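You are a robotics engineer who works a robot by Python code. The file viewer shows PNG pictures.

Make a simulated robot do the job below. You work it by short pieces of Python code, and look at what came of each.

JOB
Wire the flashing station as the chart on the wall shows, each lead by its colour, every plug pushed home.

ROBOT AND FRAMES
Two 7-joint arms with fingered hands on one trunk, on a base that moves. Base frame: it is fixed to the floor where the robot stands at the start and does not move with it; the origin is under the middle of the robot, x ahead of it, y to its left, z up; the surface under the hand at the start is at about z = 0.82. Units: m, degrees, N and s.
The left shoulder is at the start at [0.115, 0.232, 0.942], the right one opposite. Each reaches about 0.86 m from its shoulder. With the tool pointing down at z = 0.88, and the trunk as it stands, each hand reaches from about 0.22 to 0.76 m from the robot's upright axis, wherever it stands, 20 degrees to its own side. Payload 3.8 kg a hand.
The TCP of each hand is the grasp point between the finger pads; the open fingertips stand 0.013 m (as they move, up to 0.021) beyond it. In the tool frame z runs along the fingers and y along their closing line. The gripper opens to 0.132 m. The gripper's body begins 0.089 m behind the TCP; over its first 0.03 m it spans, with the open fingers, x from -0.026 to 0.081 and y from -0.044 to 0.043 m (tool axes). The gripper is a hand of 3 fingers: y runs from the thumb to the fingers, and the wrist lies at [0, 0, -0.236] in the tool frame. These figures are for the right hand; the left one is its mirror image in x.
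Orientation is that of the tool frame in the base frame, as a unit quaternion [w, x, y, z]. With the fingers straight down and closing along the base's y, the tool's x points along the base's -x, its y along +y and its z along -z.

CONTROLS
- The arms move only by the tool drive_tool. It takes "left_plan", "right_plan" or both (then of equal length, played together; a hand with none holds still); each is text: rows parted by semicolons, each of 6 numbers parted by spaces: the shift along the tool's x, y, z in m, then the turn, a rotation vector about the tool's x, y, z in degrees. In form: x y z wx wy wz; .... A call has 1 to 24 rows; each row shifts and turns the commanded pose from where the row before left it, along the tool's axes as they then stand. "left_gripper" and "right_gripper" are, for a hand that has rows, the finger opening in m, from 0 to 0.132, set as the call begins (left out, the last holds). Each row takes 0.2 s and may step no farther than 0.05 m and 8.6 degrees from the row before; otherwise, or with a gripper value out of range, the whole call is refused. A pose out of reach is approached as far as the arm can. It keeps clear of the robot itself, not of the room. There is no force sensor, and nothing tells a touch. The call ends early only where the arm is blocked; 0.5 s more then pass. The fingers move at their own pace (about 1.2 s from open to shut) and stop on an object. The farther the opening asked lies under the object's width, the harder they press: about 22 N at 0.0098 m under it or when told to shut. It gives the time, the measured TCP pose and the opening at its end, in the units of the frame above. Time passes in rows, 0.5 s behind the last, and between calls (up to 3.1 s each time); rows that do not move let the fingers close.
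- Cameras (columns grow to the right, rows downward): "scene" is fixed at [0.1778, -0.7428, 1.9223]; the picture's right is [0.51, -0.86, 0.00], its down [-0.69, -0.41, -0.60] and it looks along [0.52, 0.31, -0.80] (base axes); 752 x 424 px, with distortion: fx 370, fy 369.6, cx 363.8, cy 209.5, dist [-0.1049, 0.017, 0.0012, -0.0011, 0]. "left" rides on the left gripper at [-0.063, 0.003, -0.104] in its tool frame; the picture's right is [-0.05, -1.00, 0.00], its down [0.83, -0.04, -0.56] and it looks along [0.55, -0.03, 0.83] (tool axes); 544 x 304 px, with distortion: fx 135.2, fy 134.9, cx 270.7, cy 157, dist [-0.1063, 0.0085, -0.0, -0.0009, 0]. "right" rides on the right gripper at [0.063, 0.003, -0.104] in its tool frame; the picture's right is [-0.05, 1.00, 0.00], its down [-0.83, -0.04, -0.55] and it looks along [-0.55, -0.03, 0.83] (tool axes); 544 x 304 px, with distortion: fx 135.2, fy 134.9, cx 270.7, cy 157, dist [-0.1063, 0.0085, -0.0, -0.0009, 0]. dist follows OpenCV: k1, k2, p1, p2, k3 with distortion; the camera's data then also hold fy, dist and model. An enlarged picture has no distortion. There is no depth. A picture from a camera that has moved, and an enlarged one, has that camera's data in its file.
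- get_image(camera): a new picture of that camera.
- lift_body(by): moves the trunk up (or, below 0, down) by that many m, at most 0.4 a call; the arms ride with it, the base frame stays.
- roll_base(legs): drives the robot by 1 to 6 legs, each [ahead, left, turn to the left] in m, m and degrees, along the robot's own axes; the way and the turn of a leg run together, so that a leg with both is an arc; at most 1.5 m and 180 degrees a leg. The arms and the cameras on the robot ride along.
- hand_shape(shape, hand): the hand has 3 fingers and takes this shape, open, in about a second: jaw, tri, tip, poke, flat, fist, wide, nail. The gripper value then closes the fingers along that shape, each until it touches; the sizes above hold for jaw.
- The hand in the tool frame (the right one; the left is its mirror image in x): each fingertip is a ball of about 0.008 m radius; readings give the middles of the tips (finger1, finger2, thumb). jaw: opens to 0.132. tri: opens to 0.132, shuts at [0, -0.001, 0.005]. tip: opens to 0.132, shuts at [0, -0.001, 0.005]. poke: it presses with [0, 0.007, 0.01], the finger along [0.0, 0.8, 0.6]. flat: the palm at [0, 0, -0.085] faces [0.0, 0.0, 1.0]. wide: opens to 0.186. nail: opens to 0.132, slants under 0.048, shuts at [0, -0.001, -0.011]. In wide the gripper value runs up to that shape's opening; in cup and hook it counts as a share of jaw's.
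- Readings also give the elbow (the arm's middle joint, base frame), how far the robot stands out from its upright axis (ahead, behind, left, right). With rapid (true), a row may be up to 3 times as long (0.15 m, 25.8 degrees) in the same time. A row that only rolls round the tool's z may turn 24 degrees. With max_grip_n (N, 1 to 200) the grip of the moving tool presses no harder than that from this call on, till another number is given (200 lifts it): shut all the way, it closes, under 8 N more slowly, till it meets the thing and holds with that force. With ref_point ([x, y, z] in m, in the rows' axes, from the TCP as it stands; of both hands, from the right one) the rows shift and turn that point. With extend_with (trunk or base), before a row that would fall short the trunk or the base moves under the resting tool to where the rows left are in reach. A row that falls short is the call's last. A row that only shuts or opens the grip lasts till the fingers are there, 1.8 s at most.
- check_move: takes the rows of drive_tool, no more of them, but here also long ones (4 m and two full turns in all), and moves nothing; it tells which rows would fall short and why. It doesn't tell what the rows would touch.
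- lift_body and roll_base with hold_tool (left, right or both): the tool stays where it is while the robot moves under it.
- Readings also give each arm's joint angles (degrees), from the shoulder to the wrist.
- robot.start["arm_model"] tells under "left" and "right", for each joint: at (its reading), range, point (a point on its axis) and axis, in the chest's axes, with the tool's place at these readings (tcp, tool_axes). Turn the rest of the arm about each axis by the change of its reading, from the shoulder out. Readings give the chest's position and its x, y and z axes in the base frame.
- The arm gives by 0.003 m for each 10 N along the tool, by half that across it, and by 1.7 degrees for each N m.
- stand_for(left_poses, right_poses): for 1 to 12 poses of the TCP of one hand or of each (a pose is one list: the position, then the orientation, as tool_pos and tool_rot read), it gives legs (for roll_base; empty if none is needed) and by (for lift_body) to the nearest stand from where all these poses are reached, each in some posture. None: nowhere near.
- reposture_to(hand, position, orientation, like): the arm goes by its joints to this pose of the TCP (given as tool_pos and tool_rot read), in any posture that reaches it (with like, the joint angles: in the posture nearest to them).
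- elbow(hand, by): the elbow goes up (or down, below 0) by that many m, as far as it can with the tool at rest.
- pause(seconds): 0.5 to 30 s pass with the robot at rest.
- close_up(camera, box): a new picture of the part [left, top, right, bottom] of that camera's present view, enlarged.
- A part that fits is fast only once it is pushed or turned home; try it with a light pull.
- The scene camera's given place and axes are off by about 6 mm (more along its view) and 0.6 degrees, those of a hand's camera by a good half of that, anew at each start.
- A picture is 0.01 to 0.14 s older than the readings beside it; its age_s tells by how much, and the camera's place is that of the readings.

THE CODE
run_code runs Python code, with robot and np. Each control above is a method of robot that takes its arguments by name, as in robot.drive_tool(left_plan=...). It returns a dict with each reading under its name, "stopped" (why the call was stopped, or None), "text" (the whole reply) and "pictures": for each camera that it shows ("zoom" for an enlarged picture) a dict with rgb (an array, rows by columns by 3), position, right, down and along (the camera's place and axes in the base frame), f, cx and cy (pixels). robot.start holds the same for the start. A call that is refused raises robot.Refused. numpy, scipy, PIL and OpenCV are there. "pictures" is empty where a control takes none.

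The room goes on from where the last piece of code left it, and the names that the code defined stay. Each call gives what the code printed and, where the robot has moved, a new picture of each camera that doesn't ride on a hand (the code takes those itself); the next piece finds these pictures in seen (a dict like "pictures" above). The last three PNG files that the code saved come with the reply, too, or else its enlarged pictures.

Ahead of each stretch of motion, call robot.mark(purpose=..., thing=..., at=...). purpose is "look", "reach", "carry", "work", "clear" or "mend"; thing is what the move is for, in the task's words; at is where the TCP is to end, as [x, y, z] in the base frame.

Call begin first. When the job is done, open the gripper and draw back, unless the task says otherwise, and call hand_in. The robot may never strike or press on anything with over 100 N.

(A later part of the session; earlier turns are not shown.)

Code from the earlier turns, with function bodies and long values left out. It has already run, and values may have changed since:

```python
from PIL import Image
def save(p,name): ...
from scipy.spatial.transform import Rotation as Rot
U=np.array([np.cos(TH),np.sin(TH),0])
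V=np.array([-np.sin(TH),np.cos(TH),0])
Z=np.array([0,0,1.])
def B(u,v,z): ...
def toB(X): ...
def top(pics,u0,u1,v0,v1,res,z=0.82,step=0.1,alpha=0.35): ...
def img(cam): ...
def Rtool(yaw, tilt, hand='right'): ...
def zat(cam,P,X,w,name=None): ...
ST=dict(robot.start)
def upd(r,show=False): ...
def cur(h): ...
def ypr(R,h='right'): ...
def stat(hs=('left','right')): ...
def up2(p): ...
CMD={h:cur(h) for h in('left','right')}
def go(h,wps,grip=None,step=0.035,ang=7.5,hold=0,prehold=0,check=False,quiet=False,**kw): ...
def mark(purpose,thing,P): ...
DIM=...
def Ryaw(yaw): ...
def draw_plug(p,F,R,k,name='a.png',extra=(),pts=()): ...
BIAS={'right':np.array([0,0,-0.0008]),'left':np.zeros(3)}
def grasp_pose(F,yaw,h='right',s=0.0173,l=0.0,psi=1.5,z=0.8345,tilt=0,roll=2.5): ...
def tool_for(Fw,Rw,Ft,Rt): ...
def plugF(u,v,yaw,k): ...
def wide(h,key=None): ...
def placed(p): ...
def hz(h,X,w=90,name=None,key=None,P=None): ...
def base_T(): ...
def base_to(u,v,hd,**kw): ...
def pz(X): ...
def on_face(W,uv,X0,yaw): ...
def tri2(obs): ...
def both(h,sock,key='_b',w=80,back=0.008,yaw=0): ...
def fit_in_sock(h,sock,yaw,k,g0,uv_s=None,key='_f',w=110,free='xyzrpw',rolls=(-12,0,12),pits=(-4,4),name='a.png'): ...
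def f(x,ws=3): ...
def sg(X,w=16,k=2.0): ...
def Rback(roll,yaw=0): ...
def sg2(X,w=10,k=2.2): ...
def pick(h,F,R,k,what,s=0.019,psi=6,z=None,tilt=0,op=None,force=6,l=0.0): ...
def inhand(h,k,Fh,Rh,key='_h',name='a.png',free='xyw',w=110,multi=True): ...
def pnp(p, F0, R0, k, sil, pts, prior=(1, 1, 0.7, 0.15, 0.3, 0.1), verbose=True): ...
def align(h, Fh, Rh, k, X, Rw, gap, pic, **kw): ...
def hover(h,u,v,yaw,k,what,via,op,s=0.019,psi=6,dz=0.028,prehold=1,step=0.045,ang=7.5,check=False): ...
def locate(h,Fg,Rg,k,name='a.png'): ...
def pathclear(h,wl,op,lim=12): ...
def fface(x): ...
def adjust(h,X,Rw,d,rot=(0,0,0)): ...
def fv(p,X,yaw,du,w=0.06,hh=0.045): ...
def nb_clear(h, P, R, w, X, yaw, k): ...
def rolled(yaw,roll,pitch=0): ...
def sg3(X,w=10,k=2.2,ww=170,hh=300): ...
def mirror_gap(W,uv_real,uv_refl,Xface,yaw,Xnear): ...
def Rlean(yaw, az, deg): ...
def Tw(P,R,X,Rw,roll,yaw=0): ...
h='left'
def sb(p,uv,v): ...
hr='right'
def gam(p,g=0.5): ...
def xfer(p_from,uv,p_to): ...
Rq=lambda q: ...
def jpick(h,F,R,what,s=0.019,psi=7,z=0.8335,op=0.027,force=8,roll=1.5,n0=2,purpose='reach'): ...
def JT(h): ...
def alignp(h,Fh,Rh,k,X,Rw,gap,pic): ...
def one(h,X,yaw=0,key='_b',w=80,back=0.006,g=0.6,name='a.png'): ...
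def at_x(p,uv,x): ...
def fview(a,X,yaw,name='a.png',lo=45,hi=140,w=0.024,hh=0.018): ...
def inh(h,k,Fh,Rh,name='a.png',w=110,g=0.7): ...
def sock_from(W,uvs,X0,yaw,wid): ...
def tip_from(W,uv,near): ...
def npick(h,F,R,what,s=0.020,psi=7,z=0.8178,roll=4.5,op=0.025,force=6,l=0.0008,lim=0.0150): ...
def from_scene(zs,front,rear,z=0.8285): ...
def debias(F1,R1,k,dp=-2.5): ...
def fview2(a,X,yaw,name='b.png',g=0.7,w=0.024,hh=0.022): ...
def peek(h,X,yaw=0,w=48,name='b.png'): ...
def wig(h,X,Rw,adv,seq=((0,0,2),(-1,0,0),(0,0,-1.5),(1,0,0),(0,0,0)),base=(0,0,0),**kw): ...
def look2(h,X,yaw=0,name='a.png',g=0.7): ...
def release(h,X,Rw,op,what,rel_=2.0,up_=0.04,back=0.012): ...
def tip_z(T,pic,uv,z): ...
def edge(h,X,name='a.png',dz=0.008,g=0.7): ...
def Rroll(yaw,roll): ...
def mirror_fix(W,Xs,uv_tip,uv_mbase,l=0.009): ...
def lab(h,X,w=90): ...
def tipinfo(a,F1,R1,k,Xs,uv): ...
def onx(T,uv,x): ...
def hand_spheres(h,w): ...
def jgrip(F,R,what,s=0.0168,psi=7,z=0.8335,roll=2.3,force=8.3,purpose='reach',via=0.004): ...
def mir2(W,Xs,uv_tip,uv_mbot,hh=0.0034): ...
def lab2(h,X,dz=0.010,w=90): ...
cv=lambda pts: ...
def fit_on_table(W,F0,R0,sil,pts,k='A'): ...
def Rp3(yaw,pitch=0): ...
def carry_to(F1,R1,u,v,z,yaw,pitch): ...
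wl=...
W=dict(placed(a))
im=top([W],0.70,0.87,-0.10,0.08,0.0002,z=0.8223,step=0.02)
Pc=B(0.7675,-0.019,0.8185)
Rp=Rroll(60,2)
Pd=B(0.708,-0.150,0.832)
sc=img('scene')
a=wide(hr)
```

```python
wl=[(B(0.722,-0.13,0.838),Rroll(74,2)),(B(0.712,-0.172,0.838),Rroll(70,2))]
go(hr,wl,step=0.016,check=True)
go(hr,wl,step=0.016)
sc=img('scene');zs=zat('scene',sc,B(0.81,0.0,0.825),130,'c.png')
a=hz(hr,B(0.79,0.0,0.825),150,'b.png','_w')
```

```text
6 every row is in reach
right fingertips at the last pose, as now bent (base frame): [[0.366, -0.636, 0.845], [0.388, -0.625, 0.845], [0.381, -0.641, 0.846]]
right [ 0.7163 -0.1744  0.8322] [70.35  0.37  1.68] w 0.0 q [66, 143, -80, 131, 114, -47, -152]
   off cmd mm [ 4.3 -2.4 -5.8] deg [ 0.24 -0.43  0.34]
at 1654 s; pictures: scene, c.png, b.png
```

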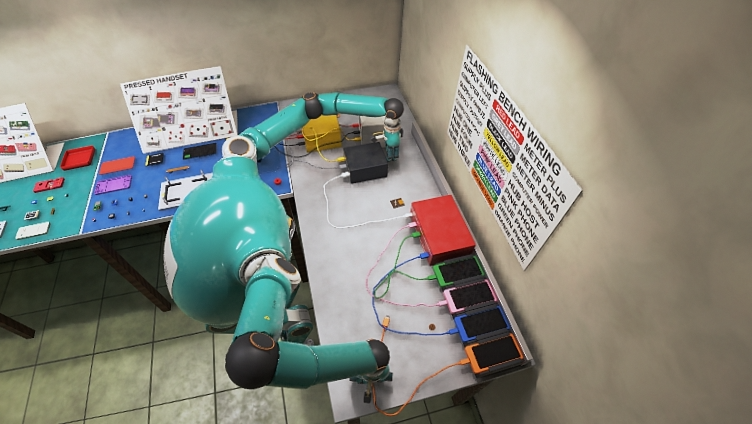

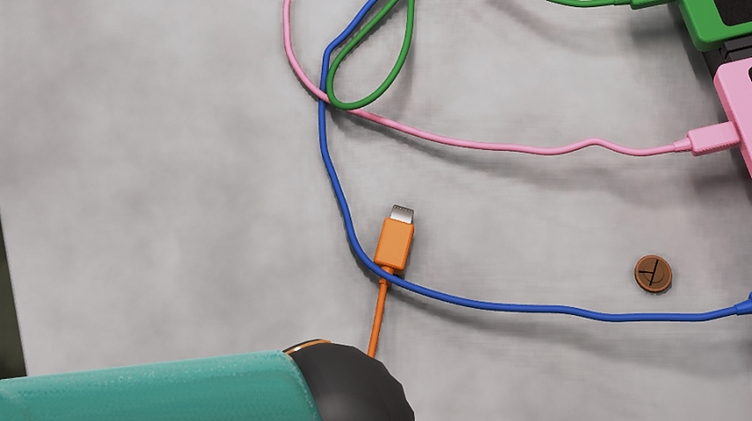

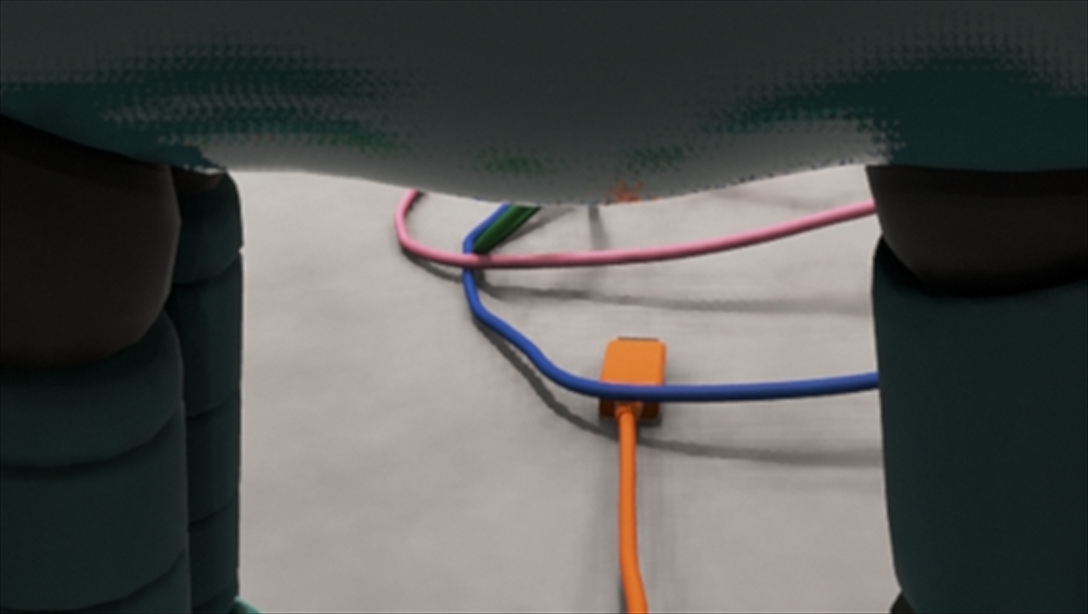

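```python
wl=[(B(0.712,-0.19,0.87),Rroll(66,2)),(B(0.712,-0.218,0.90),Rroll(64,2)),(B(0.708,-0.236,0.84),Rroll(64,2))]
go(hr,wl,step=0.016,check=True)
save(gam(wide(hr),0.8),'b.png')
```

```text
10 every row is in reach
right fingertips at the last pose, as now bent (base frame): [[0.317, -0.676, 0.847], [0.34, -0.669, 0.846], [0.332, -0.683, 0.847]]
at 1657 s; pictures: scene, b.png
```

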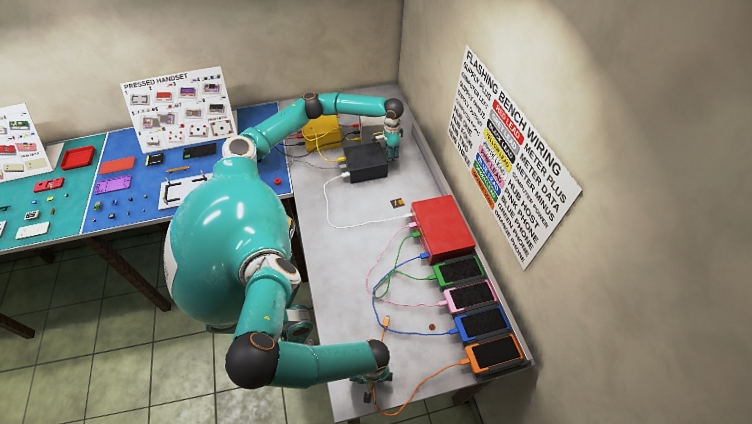

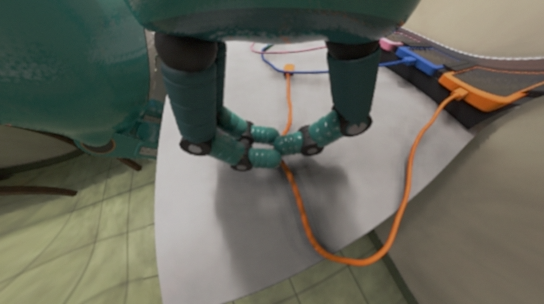

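```python
go(hr,wl[:2],step=0.014)
sc=img('scene');zs=zat('scene',sc,B(0.80,-0.03,0.825),130,'c.png')
a=hz(hr,B(0.77,-0.05,0.825),150,'b.png','_w')
```

```text
right [ 0.716  -0.2104  0.883 ] [65.31  0.16  1.6 ] w 0.0 q [91, 147, -88, 124, 112, -69, -152]
   off cmd mm [  4.    7.6 -17. ] deg [-0.02 -0.43  1.31]
at 1663 s; pictures: scene, c.png, b.png
```

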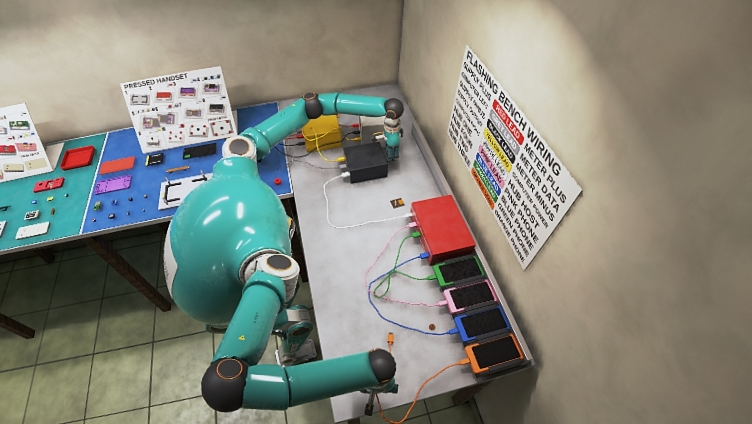

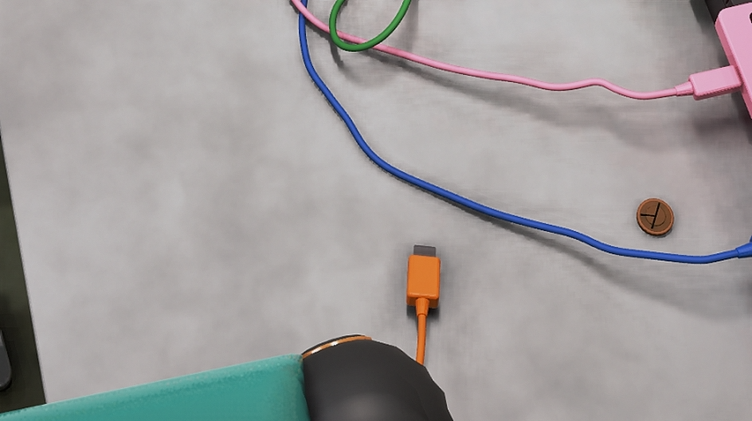

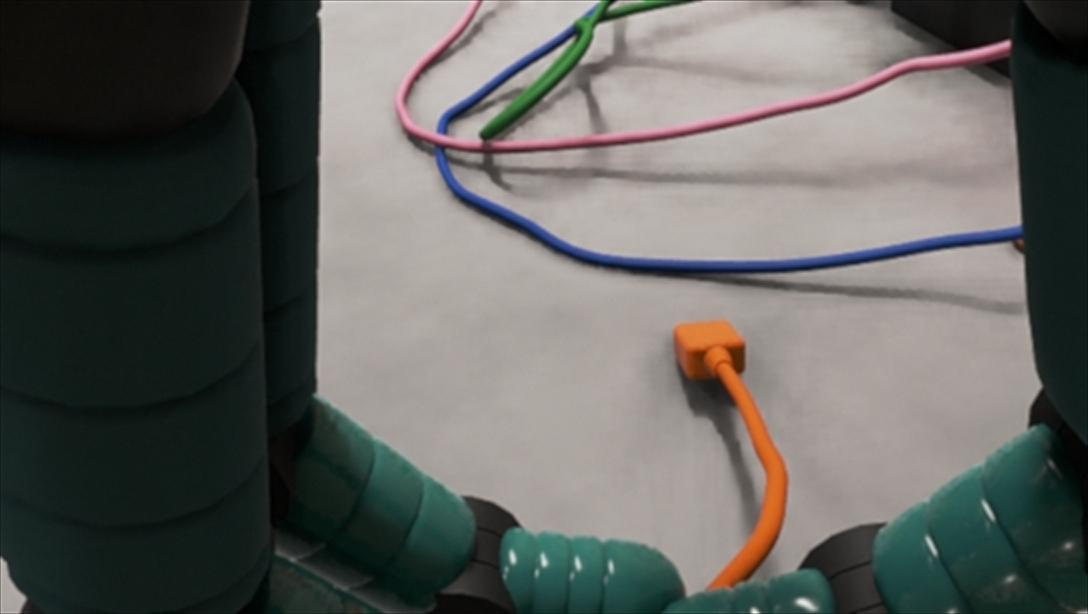

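```python
Pd=B(0.713,-0.222,0.842)
go(hr,[(Pd,Rroll(62,2))],step=0.016)
mark('clear','orange lead (its cord)',Pd+0.03*Z)
go(hr,[(Pd+0.001*Z,Rroll(62,2))],grip=0.024,hold=1,quiet=True)
sc=img('scene');zs=zat('scene',sc,B(0.83,-0.02,0.825),150,'c.png')
a=wide(hr);save(gam(a,0.8),'b.png');print(ST['text'][-700:])
```

```text
right [ 0.7189 -0.2148  0.8254] [63.    0.3   1.93] w 0.0 q [89, 141, -97, 123, 106, -58, -148]
   off cmd mm [  5.9   7.2 -16.6] deg [ 0.23 -0.2   0.99]
elbow: [1.0201, -0.014, 1.087]
right_tool_pos: [0.3494, -0.6634, 0.8261]
right_tool_rot: [0.0, -0.152, 0.988, 0.016]
right_gripper_width: 0.0195
right_shape: nail
right_fingertips: [[0.0119, 0.0195, -0.0105], [-0.0125, 0.0203, -0.0112], [-0.0004, -0.0209, -0.0114]]
right_joint angles: [89.0, 141.5, -96.8, 123.1, 106.6, -58.5, -148.4]
right_elbow: [0.1764, -0.4849, 1.22]
right joints allow a turn about the tool's z of: [350.0, -20.0]
trunk travel left (down, up): [-0.375, 0.107]
robot x, y, heading: [0.4924, -0.0909, -36.6]
stands out: [0.676, 0.28, 0.444, 0.623]
chest position: [0.5236, -0.1133, 1.0744]
chest axes: [[0.7175, -0.531, -0.4508], [0.5949, 0.8038, 0.0], [0.3624, -0.2682, 0.8926]]
at 1670 s; pictures: scene, c.png, b.png
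```

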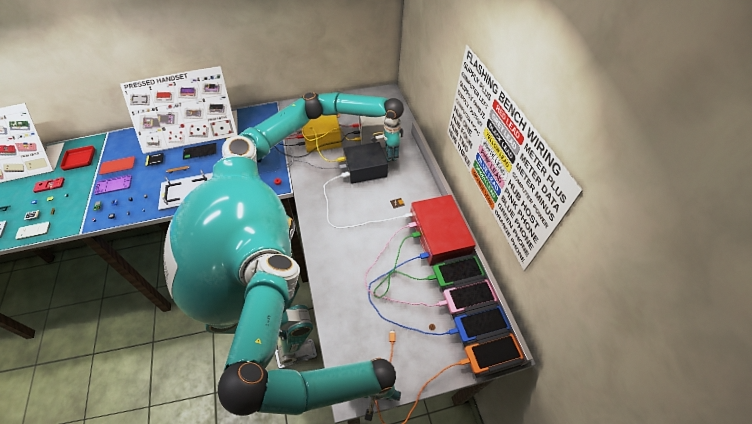

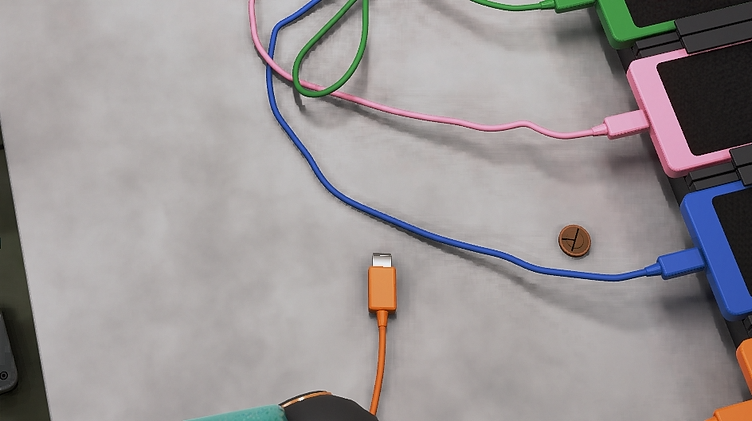

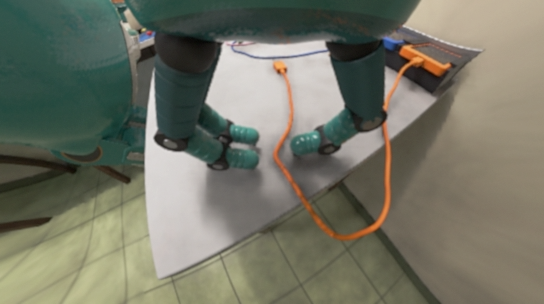

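```python
P_,R_=CMD[hr];CMD[hr]=(P_+0.0006*U+0.010*V-0.0128*Z,Rot.from_rotvec(Z*np.radians(0.8)).as_matrix()@R_)
u,v,yaw=from_scene(zs,(382,267),(382,307));print(u,v,yaw)
P0,R0=CMD[hr]
F,R=hover(hr,u,v,yaw,'A','orange lead, big plug',[(P0+0.016*Z+0.004*V,R0),(B(0.745,-0.14,0.862),Rroll(64,1))],0.025,s=0.0195,psi=6.5,prehold=0,dz=0.030,step=0.035)
```

```text
0.8085953741687402 -0.07711498441415002 73.49409005933295
right [ 0.8115 -0.0856  0.8476] [80.05  0.    0.  ] w 0.0237 q [90, 122, -78, 129, 101, -69, -132]
   off cmd mm [ 4.7 -2.4 -0.9] deg [0.   0.   0.06]
score 4.99 fit {'x': np.float64(-0.02), 'y': np.float64(0.01), 'w': np.float64(0.03)} n 81 rms 0.29
[ 0.8089 -0.0624  0.825 ] 74.2
at 1674 s; pictures: scene, a.png
```

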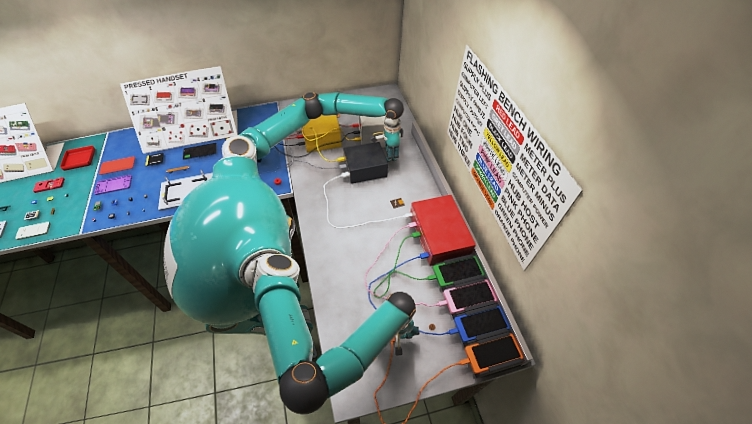

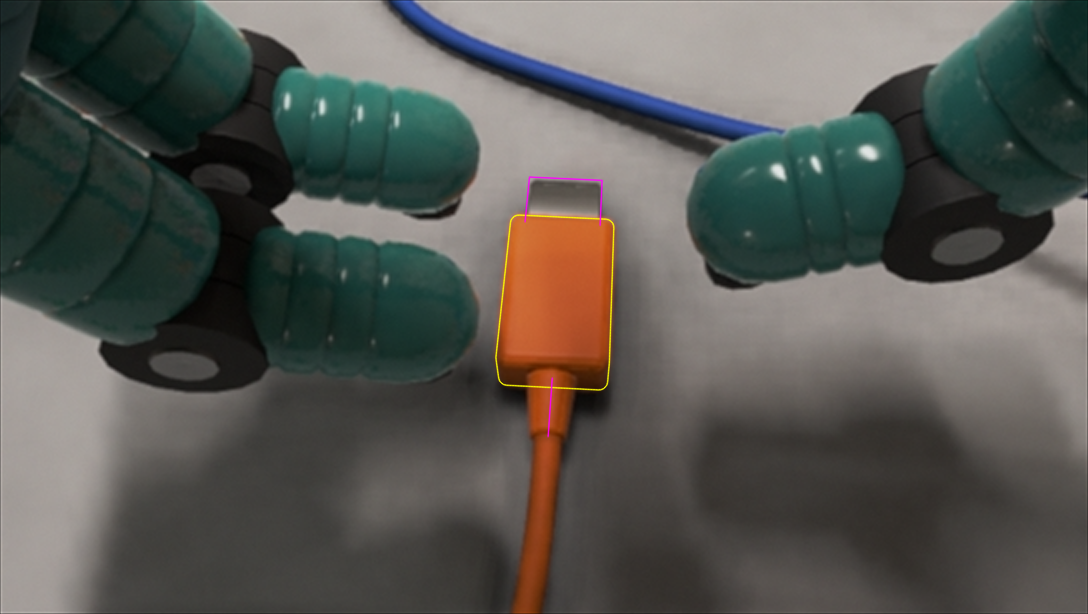

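```python
import inspect
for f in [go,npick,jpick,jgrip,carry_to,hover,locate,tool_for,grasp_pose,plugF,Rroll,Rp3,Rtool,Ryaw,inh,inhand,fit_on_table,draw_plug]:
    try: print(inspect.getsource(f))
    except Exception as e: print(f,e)
print(DIM)
print(F,R)
print(CMD)
print(stat(hr) if True else '')
```

```text
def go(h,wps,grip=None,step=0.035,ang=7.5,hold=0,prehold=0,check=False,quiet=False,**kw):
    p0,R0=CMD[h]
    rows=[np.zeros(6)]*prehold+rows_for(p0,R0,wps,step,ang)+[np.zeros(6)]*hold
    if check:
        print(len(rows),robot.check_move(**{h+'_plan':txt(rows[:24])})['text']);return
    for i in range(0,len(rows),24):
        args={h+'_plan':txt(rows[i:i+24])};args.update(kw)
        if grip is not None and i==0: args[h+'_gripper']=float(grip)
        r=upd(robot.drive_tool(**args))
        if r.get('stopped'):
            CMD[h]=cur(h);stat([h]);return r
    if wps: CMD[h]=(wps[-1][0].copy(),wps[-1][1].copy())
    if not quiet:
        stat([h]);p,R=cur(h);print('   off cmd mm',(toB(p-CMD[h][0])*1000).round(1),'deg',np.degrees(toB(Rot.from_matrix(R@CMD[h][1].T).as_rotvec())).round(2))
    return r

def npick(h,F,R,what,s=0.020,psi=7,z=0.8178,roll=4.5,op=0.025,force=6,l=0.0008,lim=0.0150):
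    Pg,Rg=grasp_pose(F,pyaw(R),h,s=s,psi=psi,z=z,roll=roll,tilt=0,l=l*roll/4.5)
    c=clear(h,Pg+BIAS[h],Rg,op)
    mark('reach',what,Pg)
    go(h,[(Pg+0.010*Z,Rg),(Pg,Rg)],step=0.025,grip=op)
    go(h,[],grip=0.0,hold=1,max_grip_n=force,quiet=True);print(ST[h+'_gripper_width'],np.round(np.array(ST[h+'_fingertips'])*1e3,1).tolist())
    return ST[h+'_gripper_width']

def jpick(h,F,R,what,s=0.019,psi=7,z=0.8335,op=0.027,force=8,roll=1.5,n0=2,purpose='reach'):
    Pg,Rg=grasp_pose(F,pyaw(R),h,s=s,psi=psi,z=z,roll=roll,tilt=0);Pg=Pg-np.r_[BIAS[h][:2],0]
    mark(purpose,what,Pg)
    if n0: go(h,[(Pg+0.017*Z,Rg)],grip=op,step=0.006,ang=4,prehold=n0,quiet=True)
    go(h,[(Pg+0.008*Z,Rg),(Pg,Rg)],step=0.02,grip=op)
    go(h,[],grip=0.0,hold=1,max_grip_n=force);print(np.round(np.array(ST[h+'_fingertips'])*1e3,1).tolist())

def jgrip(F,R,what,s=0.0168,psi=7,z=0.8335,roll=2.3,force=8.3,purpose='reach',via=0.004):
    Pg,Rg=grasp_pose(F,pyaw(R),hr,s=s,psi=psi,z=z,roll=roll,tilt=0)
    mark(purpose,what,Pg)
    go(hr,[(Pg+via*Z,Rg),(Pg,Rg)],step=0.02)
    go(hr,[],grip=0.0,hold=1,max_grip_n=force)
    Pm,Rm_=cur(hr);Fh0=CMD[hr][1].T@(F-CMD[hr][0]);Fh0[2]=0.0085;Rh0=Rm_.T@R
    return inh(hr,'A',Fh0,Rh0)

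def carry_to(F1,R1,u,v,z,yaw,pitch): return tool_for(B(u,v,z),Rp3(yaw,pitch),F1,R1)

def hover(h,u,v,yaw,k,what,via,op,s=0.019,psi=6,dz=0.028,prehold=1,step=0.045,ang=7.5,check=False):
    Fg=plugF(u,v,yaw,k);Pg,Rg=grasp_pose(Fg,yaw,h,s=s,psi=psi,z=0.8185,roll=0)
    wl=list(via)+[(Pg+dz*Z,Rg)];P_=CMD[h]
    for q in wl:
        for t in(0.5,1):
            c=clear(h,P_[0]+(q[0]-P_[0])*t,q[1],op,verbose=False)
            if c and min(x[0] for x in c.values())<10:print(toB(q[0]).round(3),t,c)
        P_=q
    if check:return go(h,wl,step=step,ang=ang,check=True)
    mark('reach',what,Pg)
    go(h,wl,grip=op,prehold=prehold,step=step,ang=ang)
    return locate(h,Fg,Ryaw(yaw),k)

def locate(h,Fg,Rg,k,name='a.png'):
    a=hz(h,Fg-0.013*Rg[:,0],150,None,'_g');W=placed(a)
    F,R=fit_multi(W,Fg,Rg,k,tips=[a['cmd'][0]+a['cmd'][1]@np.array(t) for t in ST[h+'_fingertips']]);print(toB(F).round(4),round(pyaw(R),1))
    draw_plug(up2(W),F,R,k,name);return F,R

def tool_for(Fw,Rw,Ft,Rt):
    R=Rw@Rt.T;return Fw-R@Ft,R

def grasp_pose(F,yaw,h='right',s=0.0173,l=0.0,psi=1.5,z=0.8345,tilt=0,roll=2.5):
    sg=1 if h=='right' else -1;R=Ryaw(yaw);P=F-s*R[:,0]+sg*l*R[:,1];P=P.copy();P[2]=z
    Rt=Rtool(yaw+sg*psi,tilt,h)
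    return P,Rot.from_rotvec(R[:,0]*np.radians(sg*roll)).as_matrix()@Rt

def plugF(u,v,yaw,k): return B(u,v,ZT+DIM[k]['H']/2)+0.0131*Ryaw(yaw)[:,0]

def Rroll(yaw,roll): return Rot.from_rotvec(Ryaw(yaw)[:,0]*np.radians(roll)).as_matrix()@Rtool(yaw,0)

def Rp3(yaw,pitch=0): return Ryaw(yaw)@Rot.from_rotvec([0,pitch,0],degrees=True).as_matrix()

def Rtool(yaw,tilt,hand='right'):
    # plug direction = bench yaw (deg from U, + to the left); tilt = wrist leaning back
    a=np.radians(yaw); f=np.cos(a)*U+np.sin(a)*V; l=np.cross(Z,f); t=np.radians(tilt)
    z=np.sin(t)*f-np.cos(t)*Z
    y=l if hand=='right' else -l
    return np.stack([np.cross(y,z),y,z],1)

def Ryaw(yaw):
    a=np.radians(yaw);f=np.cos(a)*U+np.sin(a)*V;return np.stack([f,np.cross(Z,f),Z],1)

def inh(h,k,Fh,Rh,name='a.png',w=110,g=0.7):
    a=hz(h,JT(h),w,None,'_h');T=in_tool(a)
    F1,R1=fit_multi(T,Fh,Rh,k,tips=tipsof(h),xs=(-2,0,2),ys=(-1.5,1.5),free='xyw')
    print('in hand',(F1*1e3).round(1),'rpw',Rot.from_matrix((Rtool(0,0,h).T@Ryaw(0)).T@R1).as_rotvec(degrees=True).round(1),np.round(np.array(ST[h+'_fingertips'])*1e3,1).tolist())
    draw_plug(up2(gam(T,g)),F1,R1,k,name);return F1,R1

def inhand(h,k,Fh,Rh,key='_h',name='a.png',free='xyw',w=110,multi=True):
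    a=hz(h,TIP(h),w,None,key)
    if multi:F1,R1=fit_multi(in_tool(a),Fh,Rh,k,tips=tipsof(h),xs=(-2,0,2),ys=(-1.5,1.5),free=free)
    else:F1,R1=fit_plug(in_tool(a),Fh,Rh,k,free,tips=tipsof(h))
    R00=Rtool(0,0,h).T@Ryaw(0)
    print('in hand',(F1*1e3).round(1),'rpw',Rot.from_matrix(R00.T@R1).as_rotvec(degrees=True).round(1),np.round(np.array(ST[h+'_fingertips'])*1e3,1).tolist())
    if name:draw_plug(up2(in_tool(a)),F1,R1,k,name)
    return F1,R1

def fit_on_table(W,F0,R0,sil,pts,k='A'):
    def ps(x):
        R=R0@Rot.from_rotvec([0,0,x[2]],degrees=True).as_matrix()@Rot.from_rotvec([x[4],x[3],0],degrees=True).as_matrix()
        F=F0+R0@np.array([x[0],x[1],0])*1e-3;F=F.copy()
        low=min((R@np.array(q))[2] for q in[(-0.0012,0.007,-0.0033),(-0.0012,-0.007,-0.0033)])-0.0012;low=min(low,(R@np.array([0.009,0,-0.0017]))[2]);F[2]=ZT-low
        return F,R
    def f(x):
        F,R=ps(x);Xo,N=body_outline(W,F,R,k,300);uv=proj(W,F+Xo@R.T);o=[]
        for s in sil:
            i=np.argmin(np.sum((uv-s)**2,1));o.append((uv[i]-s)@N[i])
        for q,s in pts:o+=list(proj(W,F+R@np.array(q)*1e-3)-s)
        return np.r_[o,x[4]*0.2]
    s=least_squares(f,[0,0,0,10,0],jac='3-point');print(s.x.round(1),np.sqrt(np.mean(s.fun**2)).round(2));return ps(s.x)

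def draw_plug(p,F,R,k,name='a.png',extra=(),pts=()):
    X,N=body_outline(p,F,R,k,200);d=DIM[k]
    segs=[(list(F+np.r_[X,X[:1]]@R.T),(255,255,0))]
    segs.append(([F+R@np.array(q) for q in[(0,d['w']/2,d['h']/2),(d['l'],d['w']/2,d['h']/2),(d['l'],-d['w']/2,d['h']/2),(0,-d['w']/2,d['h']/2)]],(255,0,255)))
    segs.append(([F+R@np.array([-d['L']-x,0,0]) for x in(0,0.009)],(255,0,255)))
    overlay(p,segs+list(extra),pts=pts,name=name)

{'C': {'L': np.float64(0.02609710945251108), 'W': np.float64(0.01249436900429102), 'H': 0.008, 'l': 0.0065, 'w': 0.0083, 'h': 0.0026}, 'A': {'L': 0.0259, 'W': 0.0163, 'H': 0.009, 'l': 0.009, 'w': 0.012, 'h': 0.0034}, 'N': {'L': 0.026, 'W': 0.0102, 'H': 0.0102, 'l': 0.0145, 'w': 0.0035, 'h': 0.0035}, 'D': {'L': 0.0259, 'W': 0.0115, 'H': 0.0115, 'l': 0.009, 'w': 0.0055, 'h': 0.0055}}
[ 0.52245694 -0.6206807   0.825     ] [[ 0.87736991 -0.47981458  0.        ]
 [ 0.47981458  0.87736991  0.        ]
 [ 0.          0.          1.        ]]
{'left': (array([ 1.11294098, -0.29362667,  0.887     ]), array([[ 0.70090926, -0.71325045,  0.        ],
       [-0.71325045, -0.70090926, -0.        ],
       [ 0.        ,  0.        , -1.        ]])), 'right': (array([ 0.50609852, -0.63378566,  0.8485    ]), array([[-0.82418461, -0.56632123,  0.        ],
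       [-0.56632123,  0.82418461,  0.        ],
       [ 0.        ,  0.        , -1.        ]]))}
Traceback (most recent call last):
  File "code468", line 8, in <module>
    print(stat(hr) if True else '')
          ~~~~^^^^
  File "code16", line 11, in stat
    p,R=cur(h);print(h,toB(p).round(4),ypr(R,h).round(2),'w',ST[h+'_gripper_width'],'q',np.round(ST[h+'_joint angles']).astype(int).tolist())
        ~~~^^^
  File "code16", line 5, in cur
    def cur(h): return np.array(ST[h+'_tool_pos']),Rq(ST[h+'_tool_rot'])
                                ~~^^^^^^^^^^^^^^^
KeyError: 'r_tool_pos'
at 1674 s; pictures: none, as the robot has not moved
```

```python
stat([h,hr])
print(BIAS)
```

```text
left [0.9912 0.587  0.8872] [-0.04  0.15 -0.06] w 0.0 q [107, 54, -65, 71, 89, -96, -58]
right [ 0.8115 -0.0856  0.8476] [80.05  0.    0.  ] w 0.0237 q [90, 122, -78, 129, 101, -69, -132]
{'right': array([ 0.    ,  0.    , -0.0008]), 'left': array([ 0.00062832, -0.00083379, -0.0015    ])}
at 1674 s; pictures: none, as the robot has not moved
```

```python
P=img('scene');save(P,'c.png')
p=zat('scene',P,B(0.85,0.0,0.83),200,'b.png')
Image.fromarray(top([p],0.68,1.08,-0.3,0.3,0.0005,z=0.823,step=0.05)).save('a.png') if isinstance(top([p],0.68,1.08,-0.3,0.3,0.0005,z=0.823,step=0.05),np.ndarray) else top([p],0.68,1.08,-0.3,0.3,0.0005,z=0.823,step=0.05).save('a.png')
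```

```text
at 1677 s; pictures: c.png, b.png, a.png
```

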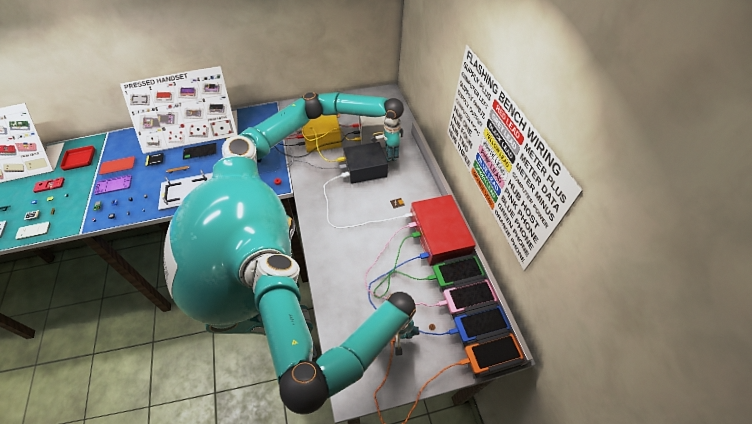

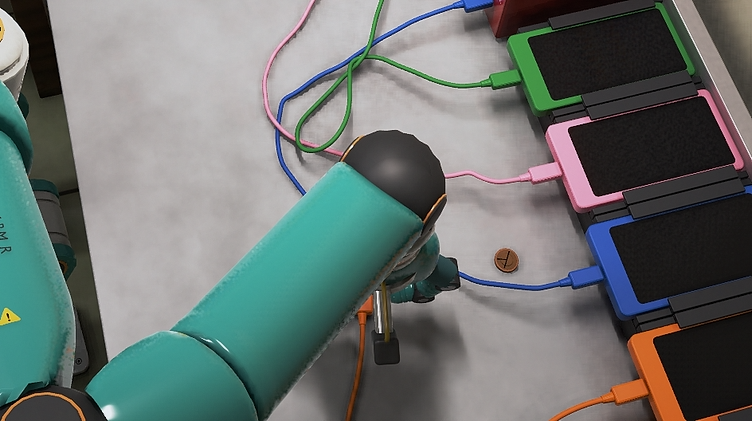

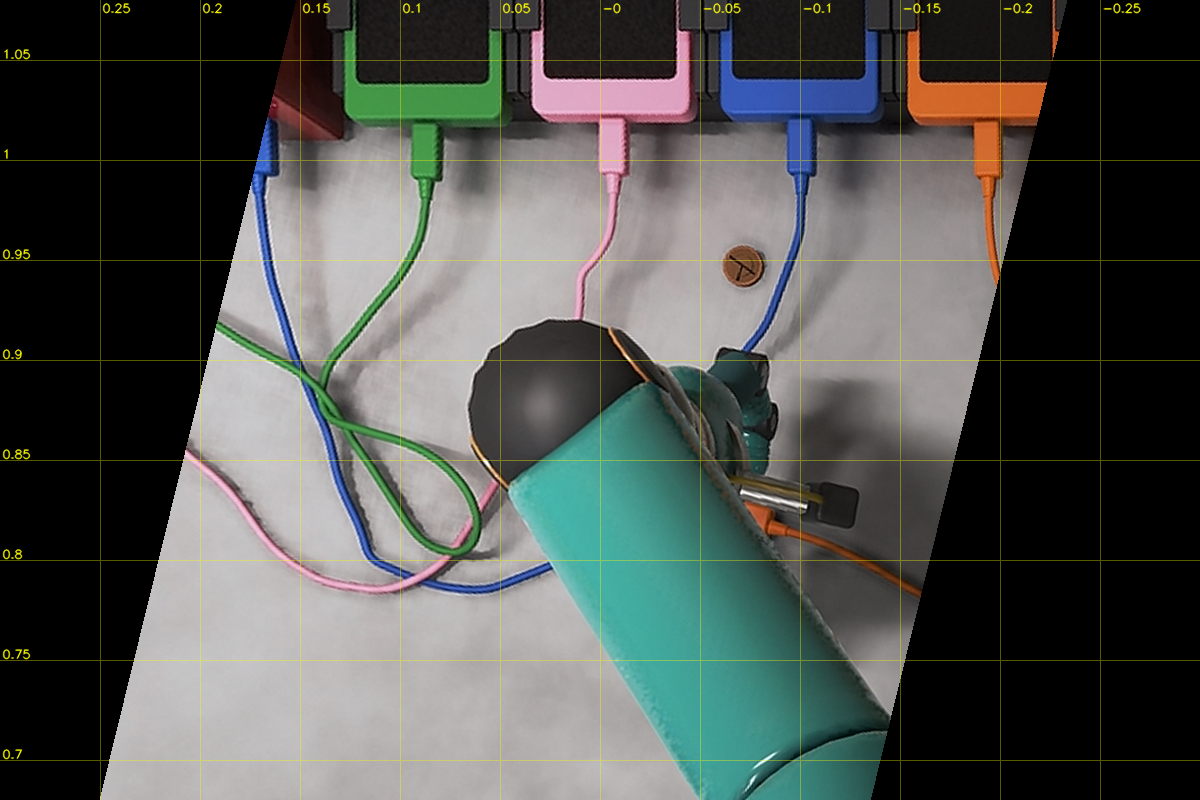

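```python
q=wide(hr,'_w');save(up2(q),'b.png')
F,R=locate(hr,F,R,'A')
p=zat('scene',P,B(0.85,-0.2,0.80),260,'c.png')
```

```text
score 5.0 fit {'x': np.float64(-0.02), 'y': np.float64(0.0), 'w': np.float64(0.02)} n 81 rms 0.27
[ 0.8089 -0.0624  0.825 ] 74.3
at 1682 s; pictures: b.png, a.png, c.png
```

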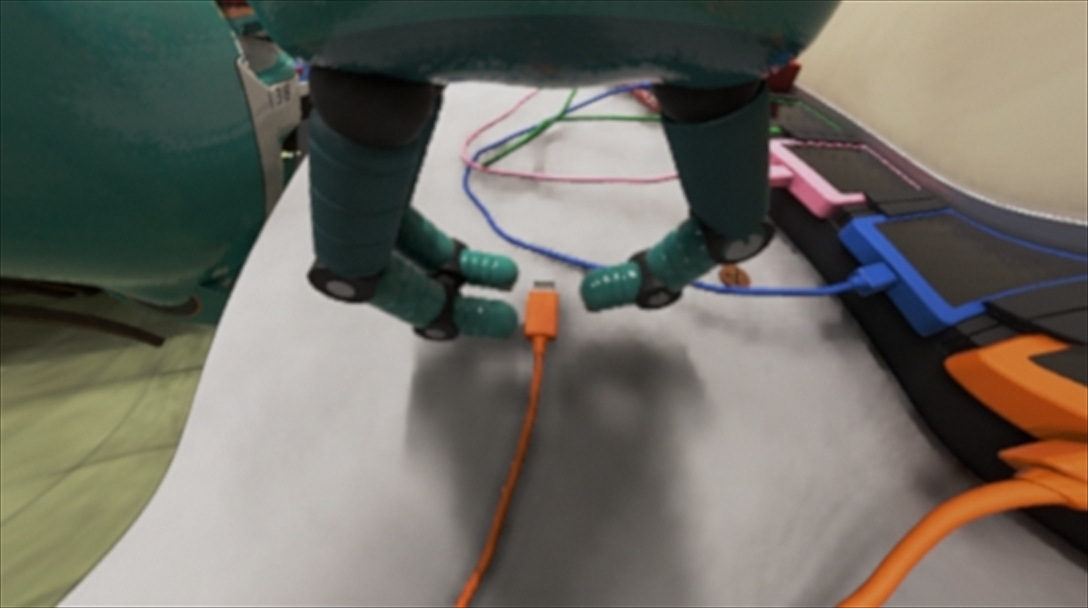

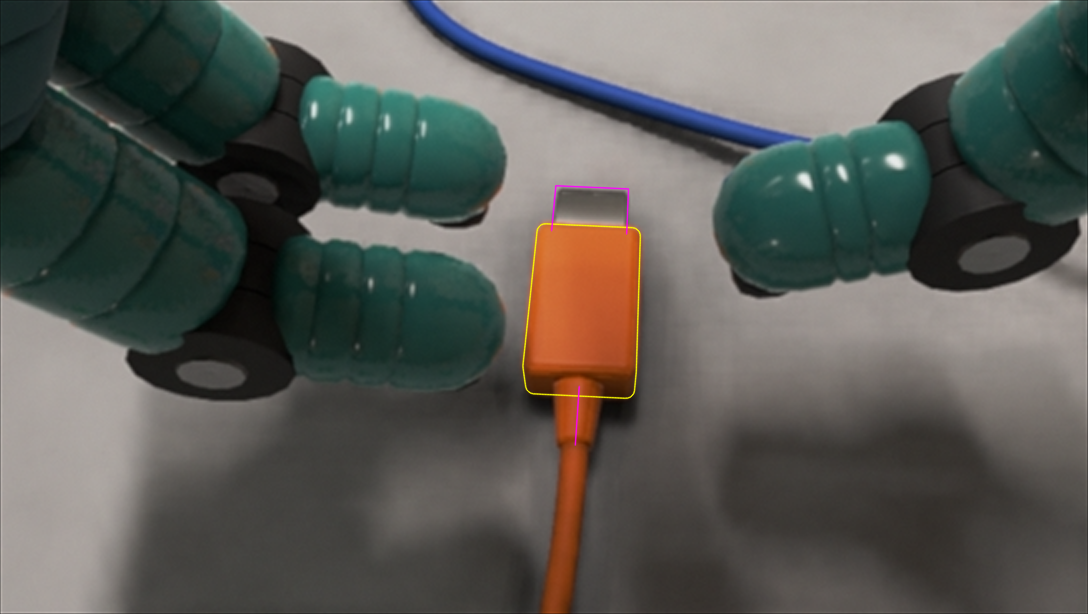

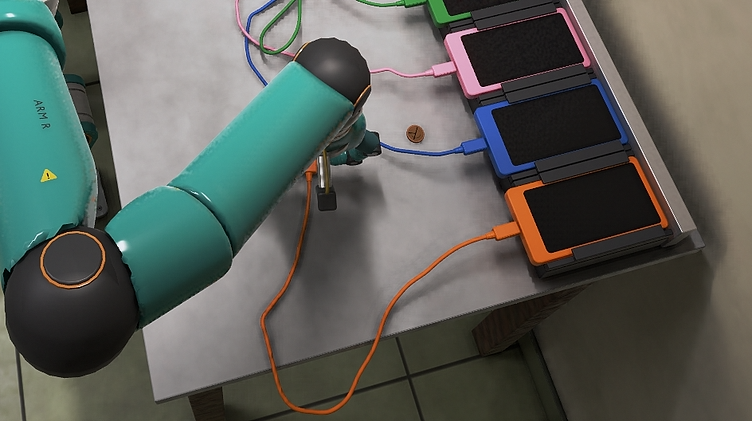

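```python
Fw0,Rw0=F.copy(),R.copy()
npick(hr,F,R,'orange lead, big plug',s=0.0195,psi=6.5,z=0.8176,roll=2.5,op=0.024,force=6)
Pm,Rm_=cur(hr);Fh0=CMD[hr][1].T@(F-CMD[hr][0]-BIAS[hr]*0);Rh0=Rm_.T@R
print(Fh0*1e3)
F1,R1=inhand(hr,'A',Fh0,Rh0)
```

```text
{}
right [ 0.8076 -0.084   0.8163] [80.89  0.23  1.85] w 0.024 q [87, 119, -80, 128, 99, -65, -133]
   off cmd mm [ 4.4 -3.  -1.3] deg [-0.15 -0.62  0.08]
0.013 [[11.8, 11.7, -11.5], [-12.3, 13.9, -10.1], [-0.1, -16.1, -11.2]]
[-19.36092666  -2.3279213   -7.41234323]
score 4.64 fit {'x': np.float64(0.02), 'y': np.float64(0.02), 'w': np.float64(0.11)} n 55 rms 0.73
in hand [-21.7  -3.7  -7.4] rpw [-1.8  0.1 -8.9] [[11.8, 11.7, -11.5], [-12.3, 13.9, -10.1], [-0.1, -16.1, -11.2]]
at 1686 s; pictures: scene, a.png
```

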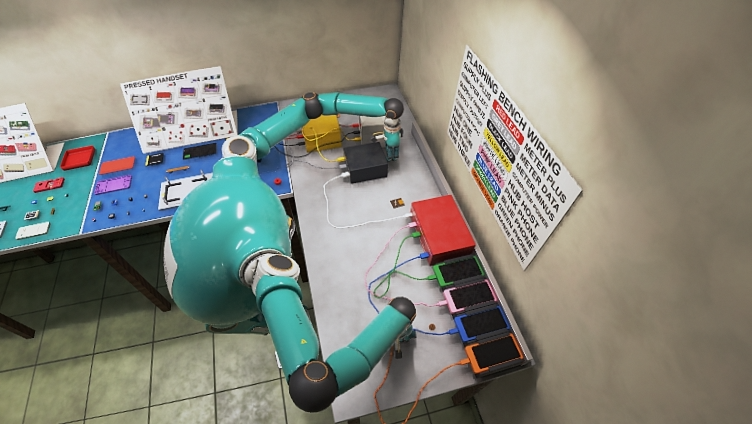

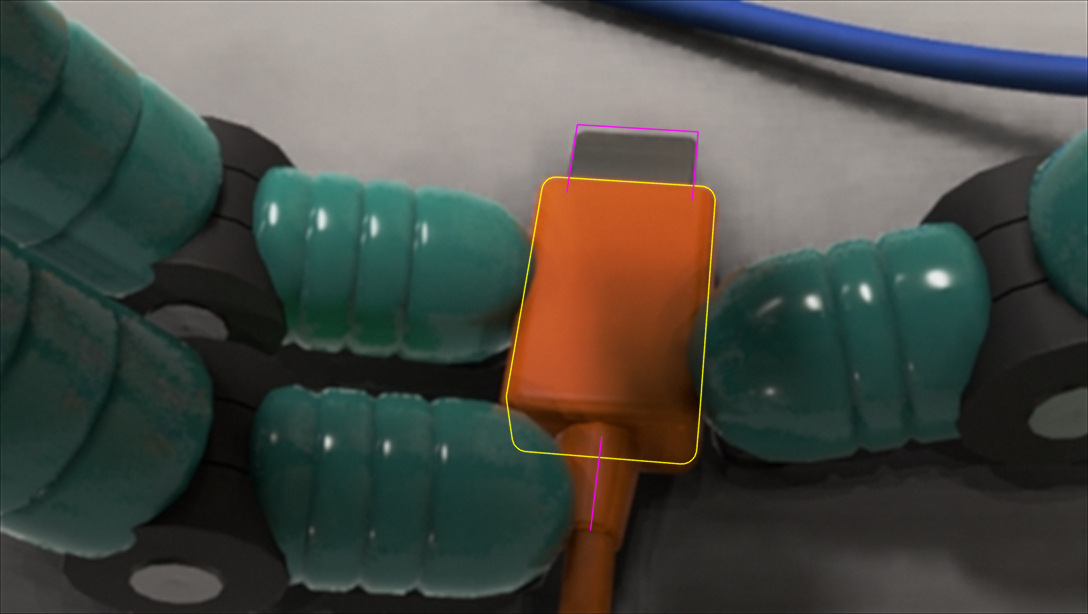

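```python
F1n,R1n=F1.copy(),R1.copy()
v0=hz(hr,B(0.87,0.03,0.83),200,None,'_v0')
P0,R0=CMD[hr]
wl=[(P0+0.008*Z,R0),(P0+0.03*Z+0.004*V,R0),carry_to(F1,R1,0.835,-0.02,0.868,72,0),carry_to(F1,R1,0.875,0.045,0.868,70,0)]
pathclear(hr,wl,0.013)
go(hr,wl,step=0.02,check=True)
print([ (toB(w[0]).round(3),ypr(w[1],hr).round(1)) for w in wl])
save(up2(placed(v0)),'a.png')
```

```text
10 every row is in reach
right fingertips at the last pose, as now bent (base frame): [[0.61, -0.604, 0.87], [0.629, -0.589, 0.871], [0.635, -0.62, 0.872]]
[(array([ 0.803, -0.081,  0.826]), array([80.8,  0.3,  2.5])), (array([ 0.803, -0.077,  0.848]), array([80.8,  0.3,  2.5])), (array([ 0.828, -0.041,  0.861]), array([80.9,  0.2,  1.7])), (array([0.867, 0.024, 0.861]), array([78.9,  0.2,  1.7]))]
at 1690 s; pictures: scene, a.png
```

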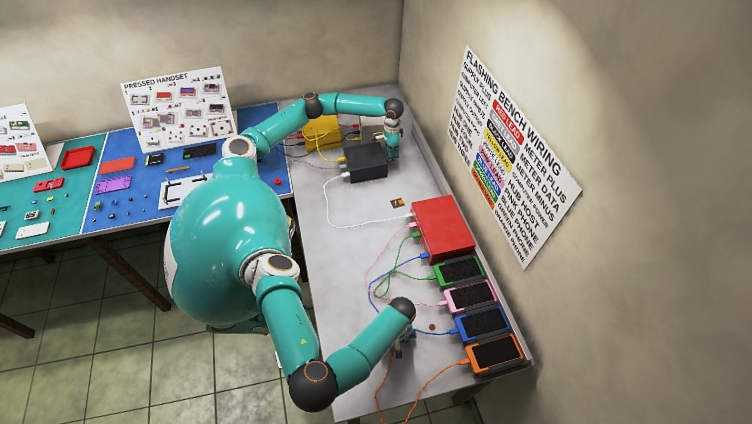

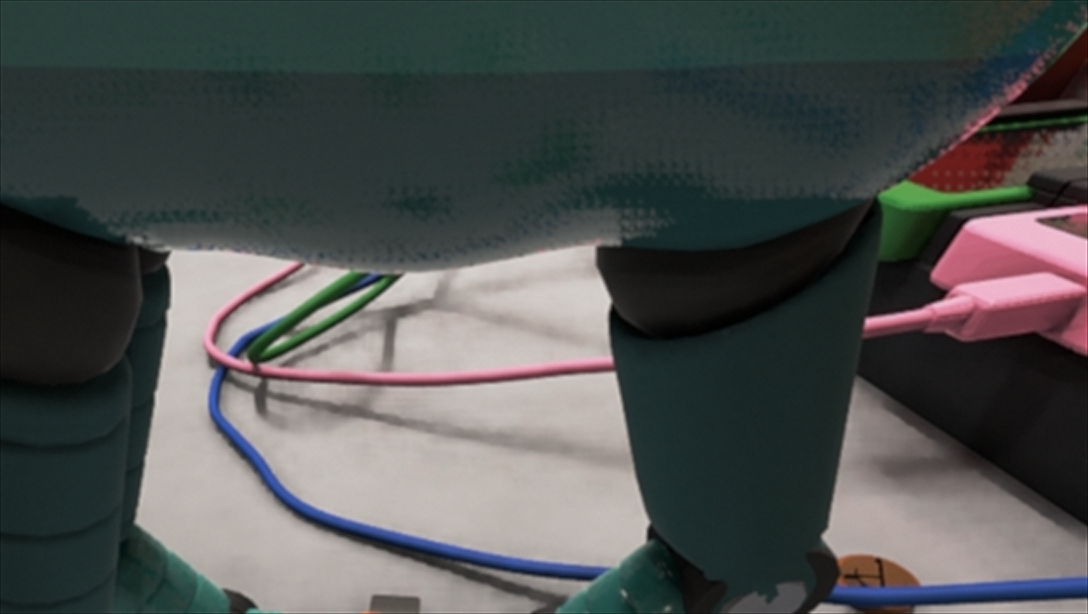

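```python
mark('carry','orange lead, big plug',wl[-1][0])
go(hr,wl,step=0.02)
F1,R1=inhand(hr,'A',F1,R1)
q=wide(hr,'_w');save(up2(q),'b.png')
P=img('scene');p=zat('scene',P,B(0.85,-0.08,0.82),260,'c.png')
```

```text
right [0.8714 0.024  0.8587] [79.11  0.32  1.46] w 0.0108 q [97, 99, -72, 122, 100, -80, -114]
   off cmd mm [ 4.4 -0.5 -1.9] deg [ 0.07 -0.3   0.16]
score 4.69 fit {'x': np.float64(-0.01), 'y': np.float64(-0.03), 'w': np.float64(-0.2)} n 52 rms 0.83
in hand [-21.4  -3.9  -7.5] rpw [-1.8  0.  -9.9] [[12.1, 10.4, -11.2], [-12.3, 12.7, -11.3], [-0.2, -16.4, -12.9]]
at 1698 s; pictures: scene, a.png, b.png, c.png
```

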